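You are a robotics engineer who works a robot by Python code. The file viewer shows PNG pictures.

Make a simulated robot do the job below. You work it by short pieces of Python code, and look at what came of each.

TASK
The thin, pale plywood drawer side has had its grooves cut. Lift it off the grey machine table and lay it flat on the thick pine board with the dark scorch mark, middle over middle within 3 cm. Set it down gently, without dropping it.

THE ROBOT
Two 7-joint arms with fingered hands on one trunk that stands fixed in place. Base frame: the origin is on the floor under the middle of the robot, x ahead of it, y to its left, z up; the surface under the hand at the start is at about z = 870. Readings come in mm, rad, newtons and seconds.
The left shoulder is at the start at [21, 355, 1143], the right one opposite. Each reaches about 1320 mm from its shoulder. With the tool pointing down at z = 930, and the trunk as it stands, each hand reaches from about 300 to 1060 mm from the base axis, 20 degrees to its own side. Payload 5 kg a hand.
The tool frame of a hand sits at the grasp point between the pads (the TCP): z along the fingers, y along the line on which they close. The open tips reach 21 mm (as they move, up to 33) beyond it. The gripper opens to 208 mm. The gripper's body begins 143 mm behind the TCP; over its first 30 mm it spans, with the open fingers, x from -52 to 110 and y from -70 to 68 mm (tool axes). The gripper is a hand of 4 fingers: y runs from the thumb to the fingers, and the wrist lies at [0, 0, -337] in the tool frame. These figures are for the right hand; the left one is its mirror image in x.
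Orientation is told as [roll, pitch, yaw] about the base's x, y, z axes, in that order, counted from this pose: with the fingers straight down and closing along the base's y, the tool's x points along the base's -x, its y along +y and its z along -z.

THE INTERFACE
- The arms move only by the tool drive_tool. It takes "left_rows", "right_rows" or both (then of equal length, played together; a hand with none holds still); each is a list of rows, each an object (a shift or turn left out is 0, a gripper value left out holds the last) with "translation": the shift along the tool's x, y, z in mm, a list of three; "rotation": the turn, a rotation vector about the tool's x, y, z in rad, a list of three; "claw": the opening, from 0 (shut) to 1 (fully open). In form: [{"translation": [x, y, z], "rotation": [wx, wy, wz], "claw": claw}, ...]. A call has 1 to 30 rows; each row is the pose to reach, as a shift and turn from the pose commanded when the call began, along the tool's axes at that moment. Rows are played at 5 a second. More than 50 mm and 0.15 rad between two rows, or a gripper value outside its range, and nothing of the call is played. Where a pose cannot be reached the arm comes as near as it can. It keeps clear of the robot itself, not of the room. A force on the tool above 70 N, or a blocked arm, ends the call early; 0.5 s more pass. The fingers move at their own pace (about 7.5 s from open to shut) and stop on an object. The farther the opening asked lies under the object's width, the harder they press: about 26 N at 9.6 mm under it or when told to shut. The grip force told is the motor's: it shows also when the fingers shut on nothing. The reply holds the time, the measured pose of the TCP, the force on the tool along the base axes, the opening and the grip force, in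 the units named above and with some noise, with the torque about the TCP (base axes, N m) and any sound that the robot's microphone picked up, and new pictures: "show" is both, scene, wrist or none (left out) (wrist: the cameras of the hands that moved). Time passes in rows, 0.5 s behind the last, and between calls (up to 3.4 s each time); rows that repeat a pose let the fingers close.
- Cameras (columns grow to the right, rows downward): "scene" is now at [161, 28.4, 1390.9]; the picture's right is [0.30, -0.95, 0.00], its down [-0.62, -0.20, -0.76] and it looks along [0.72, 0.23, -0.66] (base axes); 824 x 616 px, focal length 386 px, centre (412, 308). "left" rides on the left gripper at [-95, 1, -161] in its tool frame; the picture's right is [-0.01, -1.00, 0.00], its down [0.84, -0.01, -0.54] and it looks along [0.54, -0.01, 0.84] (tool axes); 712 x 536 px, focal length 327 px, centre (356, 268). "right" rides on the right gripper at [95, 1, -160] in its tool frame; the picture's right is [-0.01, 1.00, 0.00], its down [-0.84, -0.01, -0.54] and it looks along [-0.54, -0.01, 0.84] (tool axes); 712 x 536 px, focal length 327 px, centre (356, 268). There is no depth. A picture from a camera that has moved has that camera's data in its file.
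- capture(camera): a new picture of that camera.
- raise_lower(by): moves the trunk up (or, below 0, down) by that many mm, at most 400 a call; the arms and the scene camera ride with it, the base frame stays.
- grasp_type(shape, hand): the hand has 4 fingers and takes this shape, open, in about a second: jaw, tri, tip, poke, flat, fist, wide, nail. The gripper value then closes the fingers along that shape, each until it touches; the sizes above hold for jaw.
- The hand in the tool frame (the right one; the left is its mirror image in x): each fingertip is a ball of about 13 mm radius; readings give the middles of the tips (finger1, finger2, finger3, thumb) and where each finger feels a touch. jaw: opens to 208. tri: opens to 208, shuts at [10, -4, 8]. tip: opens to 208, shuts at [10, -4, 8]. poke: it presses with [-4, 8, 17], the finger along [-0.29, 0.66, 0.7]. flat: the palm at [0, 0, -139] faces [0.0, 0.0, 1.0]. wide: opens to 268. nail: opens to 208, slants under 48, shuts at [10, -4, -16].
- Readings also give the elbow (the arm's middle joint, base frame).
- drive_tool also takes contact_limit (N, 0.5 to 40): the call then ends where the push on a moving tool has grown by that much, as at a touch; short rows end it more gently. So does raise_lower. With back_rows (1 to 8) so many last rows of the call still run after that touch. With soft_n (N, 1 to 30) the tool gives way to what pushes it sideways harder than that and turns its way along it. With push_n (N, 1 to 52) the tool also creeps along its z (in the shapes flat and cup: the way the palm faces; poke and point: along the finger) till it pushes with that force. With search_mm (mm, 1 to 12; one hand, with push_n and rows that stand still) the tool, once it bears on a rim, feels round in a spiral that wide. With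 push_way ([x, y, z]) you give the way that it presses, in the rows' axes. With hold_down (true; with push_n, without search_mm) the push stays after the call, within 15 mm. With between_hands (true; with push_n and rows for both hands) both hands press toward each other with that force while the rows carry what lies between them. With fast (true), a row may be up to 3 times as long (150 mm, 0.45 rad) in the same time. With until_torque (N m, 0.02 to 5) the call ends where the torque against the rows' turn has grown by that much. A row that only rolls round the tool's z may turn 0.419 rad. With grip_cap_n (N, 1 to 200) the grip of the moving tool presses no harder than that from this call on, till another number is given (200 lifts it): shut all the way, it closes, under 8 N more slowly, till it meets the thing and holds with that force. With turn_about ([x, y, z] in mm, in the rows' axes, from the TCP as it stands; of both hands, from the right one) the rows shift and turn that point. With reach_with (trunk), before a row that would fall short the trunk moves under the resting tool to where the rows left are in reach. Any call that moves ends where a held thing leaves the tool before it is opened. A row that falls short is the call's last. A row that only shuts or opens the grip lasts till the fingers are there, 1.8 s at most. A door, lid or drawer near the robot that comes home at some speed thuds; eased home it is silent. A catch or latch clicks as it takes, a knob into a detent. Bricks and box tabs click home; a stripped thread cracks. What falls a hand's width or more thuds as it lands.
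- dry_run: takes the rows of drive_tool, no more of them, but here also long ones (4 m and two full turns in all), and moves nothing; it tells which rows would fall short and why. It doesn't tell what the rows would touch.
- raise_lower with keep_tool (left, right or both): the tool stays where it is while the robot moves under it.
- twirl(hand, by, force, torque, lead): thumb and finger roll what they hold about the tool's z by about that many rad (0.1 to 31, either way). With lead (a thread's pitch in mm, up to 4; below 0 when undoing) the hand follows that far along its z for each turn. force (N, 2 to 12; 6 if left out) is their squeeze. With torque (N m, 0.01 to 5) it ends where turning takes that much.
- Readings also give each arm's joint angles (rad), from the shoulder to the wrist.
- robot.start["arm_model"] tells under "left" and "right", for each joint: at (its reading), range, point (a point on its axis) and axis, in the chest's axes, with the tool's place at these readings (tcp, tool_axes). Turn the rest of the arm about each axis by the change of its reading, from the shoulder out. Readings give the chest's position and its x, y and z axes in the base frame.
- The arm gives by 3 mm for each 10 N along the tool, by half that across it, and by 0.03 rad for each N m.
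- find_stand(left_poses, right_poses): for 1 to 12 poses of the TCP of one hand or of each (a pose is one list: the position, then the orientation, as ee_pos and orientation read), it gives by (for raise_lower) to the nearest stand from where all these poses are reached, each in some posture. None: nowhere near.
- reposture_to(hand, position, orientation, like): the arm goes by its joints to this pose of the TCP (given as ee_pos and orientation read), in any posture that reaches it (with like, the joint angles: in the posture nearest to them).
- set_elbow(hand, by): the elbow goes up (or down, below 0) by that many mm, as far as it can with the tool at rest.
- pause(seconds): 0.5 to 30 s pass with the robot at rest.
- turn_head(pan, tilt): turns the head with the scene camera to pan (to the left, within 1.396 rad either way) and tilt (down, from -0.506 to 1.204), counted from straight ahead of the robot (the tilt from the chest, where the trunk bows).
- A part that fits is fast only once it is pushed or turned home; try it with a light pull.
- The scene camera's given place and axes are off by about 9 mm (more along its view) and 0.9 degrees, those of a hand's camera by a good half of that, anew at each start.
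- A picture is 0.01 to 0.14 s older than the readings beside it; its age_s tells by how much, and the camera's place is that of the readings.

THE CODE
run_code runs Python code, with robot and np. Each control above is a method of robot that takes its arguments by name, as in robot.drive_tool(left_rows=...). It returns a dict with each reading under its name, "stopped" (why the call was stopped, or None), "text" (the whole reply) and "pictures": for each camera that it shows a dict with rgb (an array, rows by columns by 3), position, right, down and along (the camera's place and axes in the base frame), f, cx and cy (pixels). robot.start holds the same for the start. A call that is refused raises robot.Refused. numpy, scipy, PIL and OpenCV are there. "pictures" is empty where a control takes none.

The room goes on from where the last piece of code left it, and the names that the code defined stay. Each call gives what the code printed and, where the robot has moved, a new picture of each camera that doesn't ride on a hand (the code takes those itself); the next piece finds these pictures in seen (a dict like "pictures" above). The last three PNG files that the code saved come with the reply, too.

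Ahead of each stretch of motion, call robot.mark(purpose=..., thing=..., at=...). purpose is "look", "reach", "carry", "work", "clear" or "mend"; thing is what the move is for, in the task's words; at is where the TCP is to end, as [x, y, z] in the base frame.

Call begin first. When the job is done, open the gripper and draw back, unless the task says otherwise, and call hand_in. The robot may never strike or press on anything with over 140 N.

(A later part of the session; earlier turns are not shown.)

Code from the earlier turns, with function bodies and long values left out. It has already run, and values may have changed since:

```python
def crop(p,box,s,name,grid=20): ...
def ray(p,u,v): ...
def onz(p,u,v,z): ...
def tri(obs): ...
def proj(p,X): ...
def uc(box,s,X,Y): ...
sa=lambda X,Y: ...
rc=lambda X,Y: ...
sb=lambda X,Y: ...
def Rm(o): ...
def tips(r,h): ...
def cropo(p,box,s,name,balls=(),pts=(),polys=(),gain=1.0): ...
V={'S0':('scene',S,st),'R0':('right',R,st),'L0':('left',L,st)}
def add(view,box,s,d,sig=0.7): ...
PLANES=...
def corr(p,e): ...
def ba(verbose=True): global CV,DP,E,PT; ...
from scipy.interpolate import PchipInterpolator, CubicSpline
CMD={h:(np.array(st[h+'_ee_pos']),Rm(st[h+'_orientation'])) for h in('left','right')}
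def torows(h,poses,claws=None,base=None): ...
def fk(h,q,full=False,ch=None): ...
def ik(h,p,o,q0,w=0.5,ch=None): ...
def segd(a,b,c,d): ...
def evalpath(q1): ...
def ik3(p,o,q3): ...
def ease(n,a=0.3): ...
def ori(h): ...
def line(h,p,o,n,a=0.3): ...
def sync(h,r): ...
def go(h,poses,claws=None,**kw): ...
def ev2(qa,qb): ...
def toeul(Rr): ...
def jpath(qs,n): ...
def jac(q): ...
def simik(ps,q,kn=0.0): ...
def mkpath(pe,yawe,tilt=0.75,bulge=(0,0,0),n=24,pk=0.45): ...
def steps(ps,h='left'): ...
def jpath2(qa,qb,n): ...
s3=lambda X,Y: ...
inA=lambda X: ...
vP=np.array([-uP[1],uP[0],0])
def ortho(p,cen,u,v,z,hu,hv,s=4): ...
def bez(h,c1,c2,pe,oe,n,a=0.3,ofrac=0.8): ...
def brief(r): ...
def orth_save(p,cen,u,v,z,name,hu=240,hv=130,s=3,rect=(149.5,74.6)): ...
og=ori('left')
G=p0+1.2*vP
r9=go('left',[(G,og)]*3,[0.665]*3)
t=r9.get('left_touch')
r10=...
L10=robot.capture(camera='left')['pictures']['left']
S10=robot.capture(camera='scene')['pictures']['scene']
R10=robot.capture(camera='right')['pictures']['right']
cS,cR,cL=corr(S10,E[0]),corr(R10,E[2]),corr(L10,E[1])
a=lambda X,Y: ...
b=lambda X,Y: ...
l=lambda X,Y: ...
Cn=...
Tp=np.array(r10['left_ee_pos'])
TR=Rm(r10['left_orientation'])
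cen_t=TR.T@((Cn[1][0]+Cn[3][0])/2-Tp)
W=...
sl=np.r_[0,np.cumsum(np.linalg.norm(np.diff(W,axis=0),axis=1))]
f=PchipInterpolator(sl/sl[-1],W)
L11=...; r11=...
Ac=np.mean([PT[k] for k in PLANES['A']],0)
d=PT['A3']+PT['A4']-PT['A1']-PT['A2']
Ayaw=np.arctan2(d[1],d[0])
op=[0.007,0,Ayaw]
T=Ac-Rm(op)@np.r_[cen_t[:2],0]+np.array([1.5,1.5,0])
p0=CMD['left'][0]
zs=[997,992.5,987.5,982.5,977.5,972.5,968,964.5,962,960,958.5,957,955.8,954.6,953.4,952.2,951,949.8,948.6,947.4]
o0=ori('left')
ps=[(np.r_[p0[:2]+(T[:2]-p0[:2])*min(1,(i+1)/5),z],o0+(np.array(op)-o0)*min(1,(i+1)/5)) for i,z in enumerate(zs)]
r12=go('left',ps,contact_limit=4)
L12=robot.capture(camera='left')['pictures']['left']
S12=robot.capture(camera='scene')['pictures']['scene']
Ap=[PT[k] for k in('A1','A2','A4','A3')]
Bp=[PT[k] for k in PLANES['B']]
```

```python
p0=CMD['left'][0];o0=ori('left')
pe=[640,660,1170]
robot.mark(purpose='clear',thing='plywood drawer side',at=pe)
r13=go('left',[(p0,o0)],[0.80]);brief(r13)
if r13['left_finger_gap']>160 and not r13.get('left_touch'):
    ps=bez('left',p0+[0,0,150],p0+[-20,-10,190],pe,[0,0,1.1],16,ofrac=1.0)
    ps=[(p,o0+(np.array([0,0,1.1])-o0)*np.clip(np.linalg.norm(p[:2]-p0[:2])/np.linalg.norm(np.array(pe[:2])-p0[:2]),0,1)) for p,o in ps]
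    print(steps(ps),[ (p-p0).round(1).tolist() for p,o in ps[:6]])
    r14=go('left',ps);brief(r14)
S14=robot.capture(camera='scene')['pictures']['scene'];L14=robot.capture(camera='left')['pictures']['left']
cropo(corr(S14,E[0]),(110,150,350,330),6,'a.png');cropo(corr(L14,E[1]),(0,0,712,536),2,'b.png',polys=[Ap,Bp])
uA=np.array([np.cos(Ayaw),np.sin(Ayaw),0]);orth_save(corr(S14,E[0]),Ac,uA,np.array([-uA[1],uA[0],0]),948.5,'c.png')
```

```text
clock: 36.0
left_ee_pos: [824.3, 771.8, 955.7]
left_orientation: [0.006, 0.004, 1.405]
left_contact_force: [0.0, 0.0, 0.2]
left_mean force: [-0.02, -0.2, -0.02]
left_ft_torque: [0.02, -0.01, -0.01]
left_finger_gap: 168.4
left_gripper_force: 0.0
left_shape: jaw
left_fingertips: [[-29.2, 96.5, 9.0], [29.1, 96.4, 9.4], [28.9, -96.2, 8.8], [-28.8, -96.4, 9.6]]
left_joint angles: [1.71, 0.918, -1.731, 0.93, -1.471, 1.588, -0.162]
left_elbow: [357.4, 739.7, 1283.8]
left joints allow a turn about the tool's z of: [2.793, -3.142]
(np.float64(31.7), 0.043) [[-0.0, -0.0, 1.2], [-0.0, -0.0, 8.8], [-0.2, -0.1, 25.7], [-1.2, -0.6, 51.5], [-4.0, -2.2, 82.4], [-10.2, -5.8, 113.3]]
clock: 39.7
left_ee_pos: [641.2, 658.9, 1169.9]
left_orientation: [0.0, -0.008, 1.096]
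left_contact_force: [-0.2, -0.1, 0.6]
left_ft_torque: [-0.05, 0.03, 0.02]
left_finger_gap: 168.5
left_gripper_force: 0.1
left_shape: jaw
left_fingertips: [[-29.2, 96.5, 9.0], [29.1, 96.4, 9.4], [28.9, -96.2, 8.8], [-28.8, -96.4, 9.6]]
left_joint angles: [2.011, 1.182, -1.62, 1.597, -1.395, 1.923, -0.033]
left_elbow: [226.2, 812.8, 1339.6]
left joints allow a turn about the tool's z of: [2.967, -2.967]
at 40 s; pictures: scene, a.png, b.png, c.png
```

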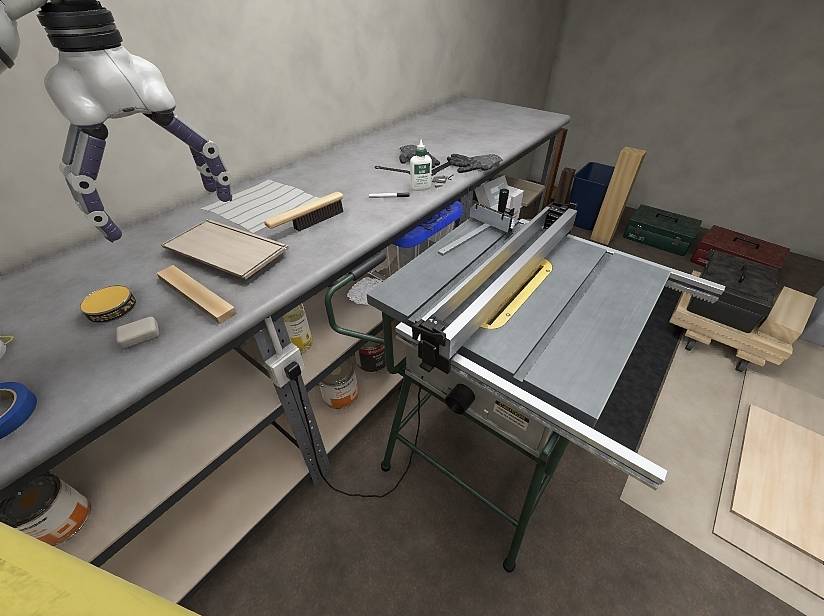

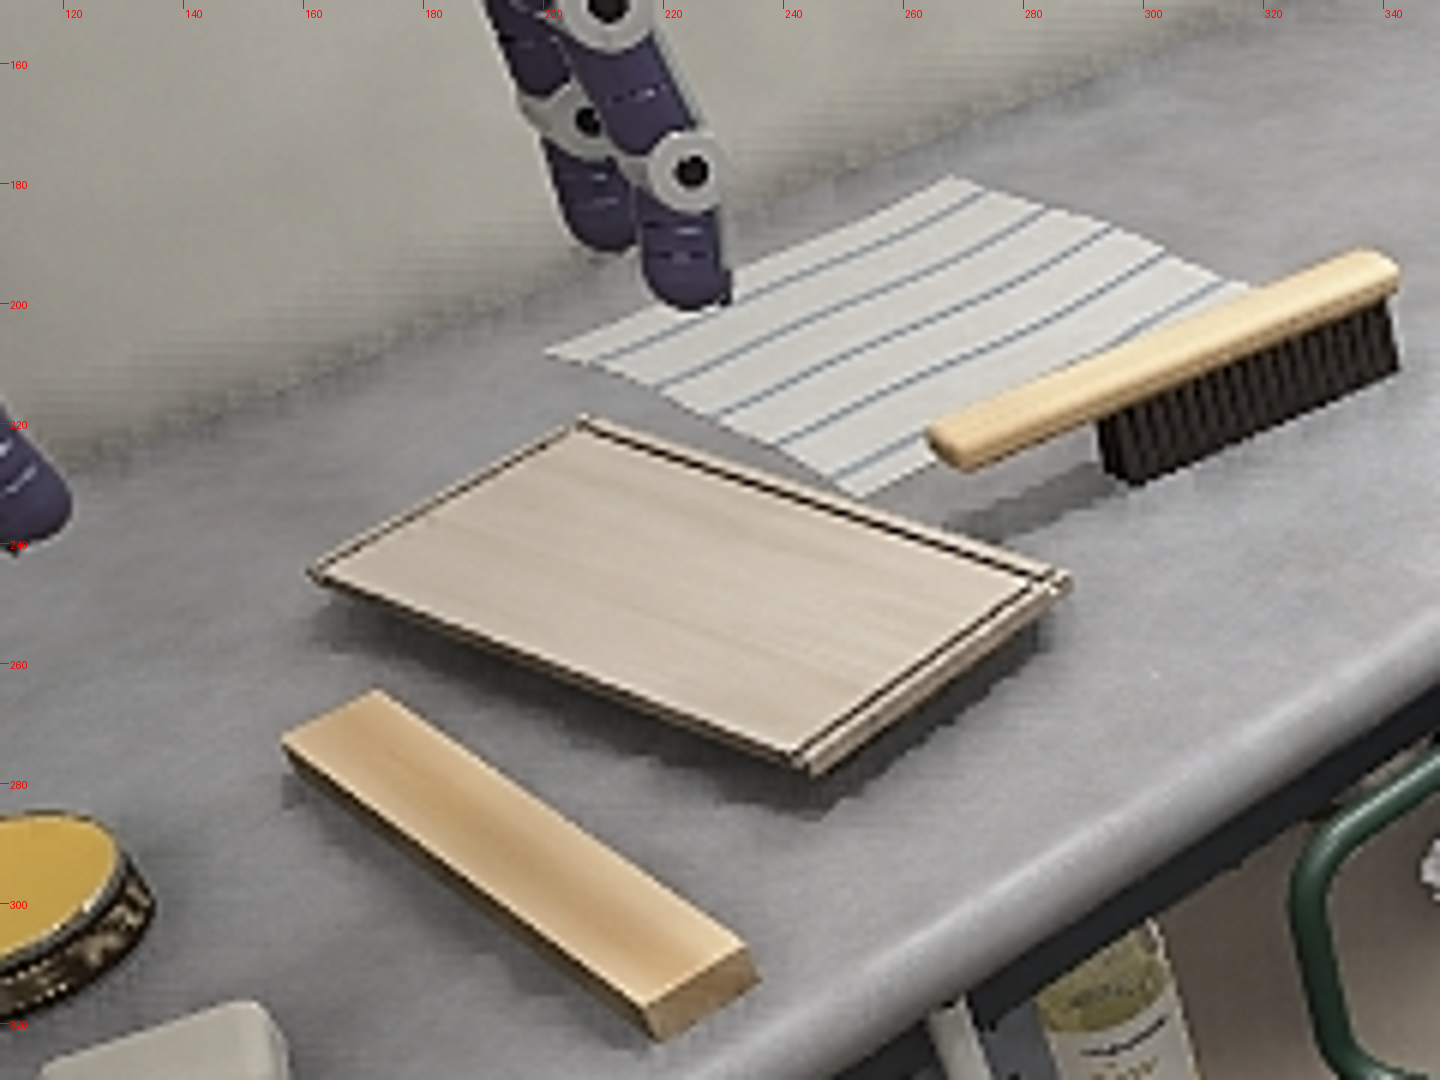

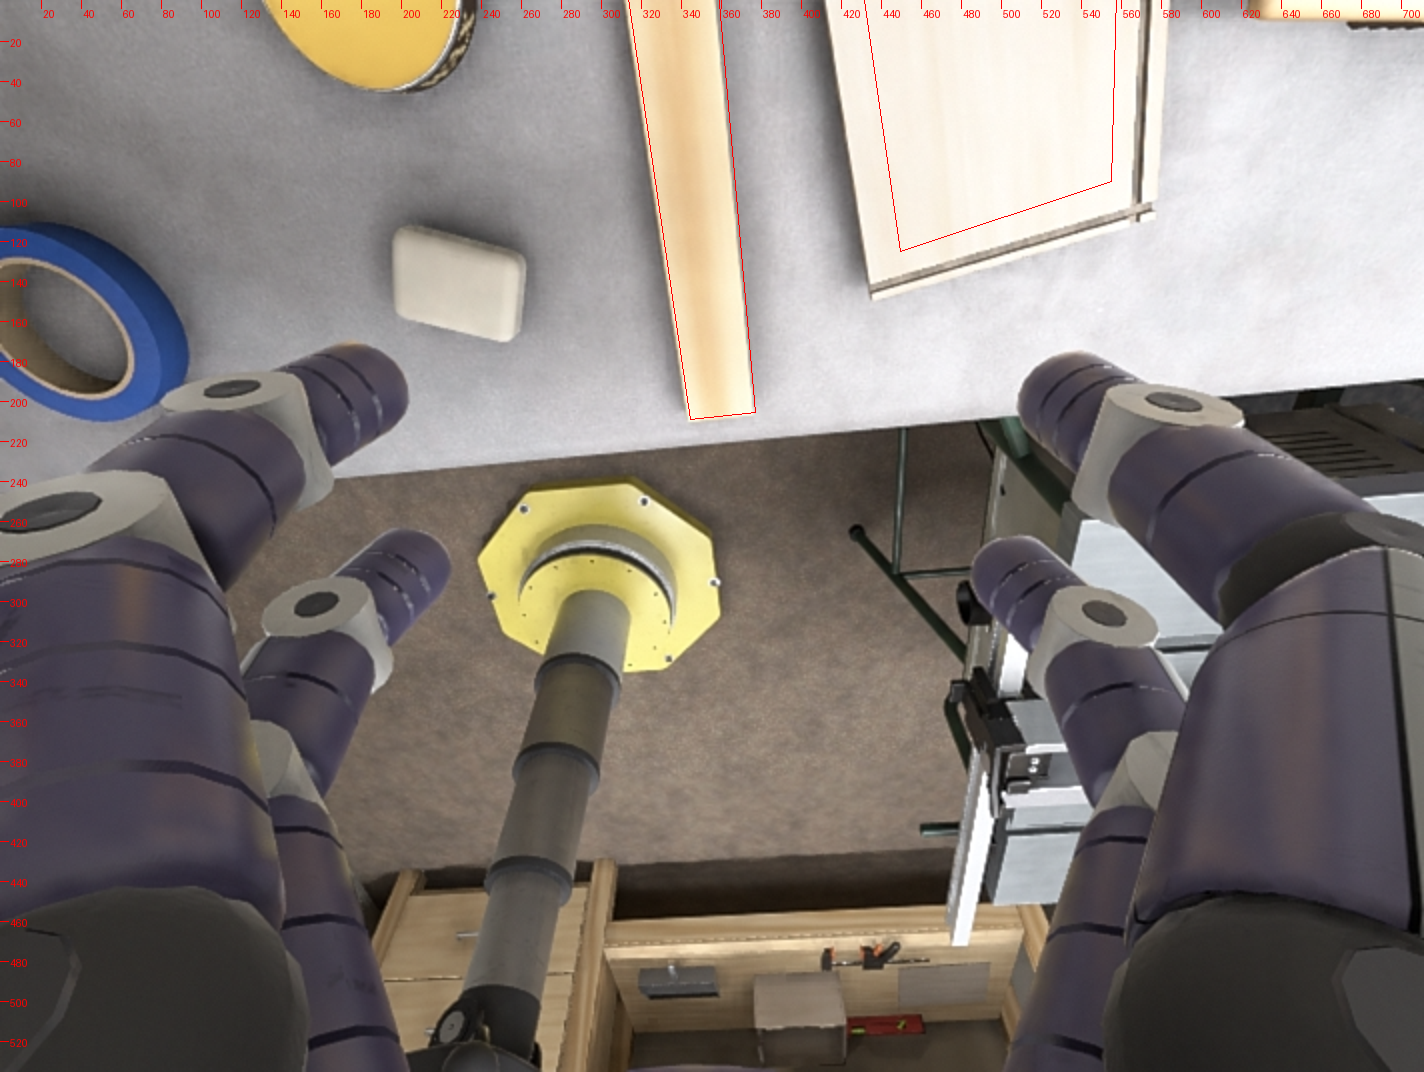

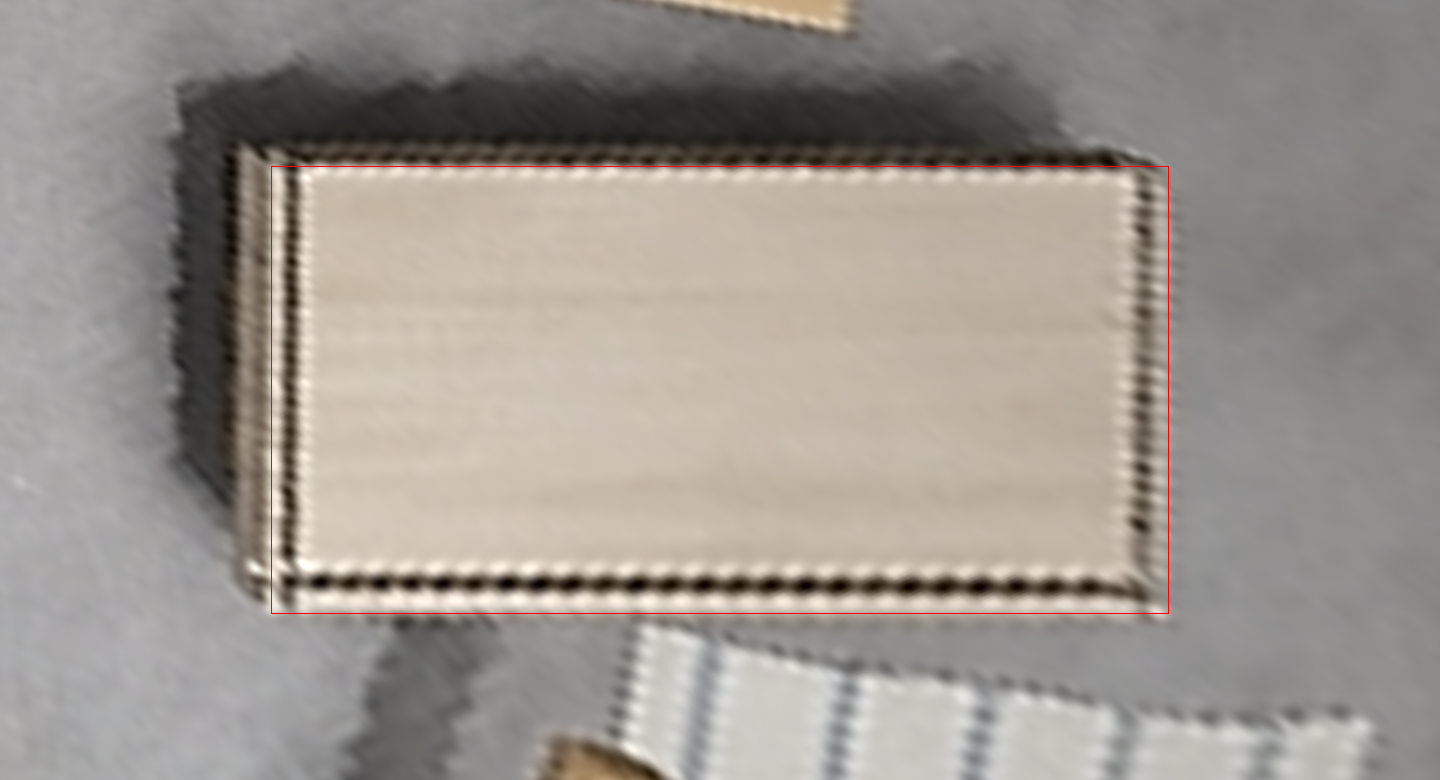

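Request:
hand_in()

```text
Handed in.
```

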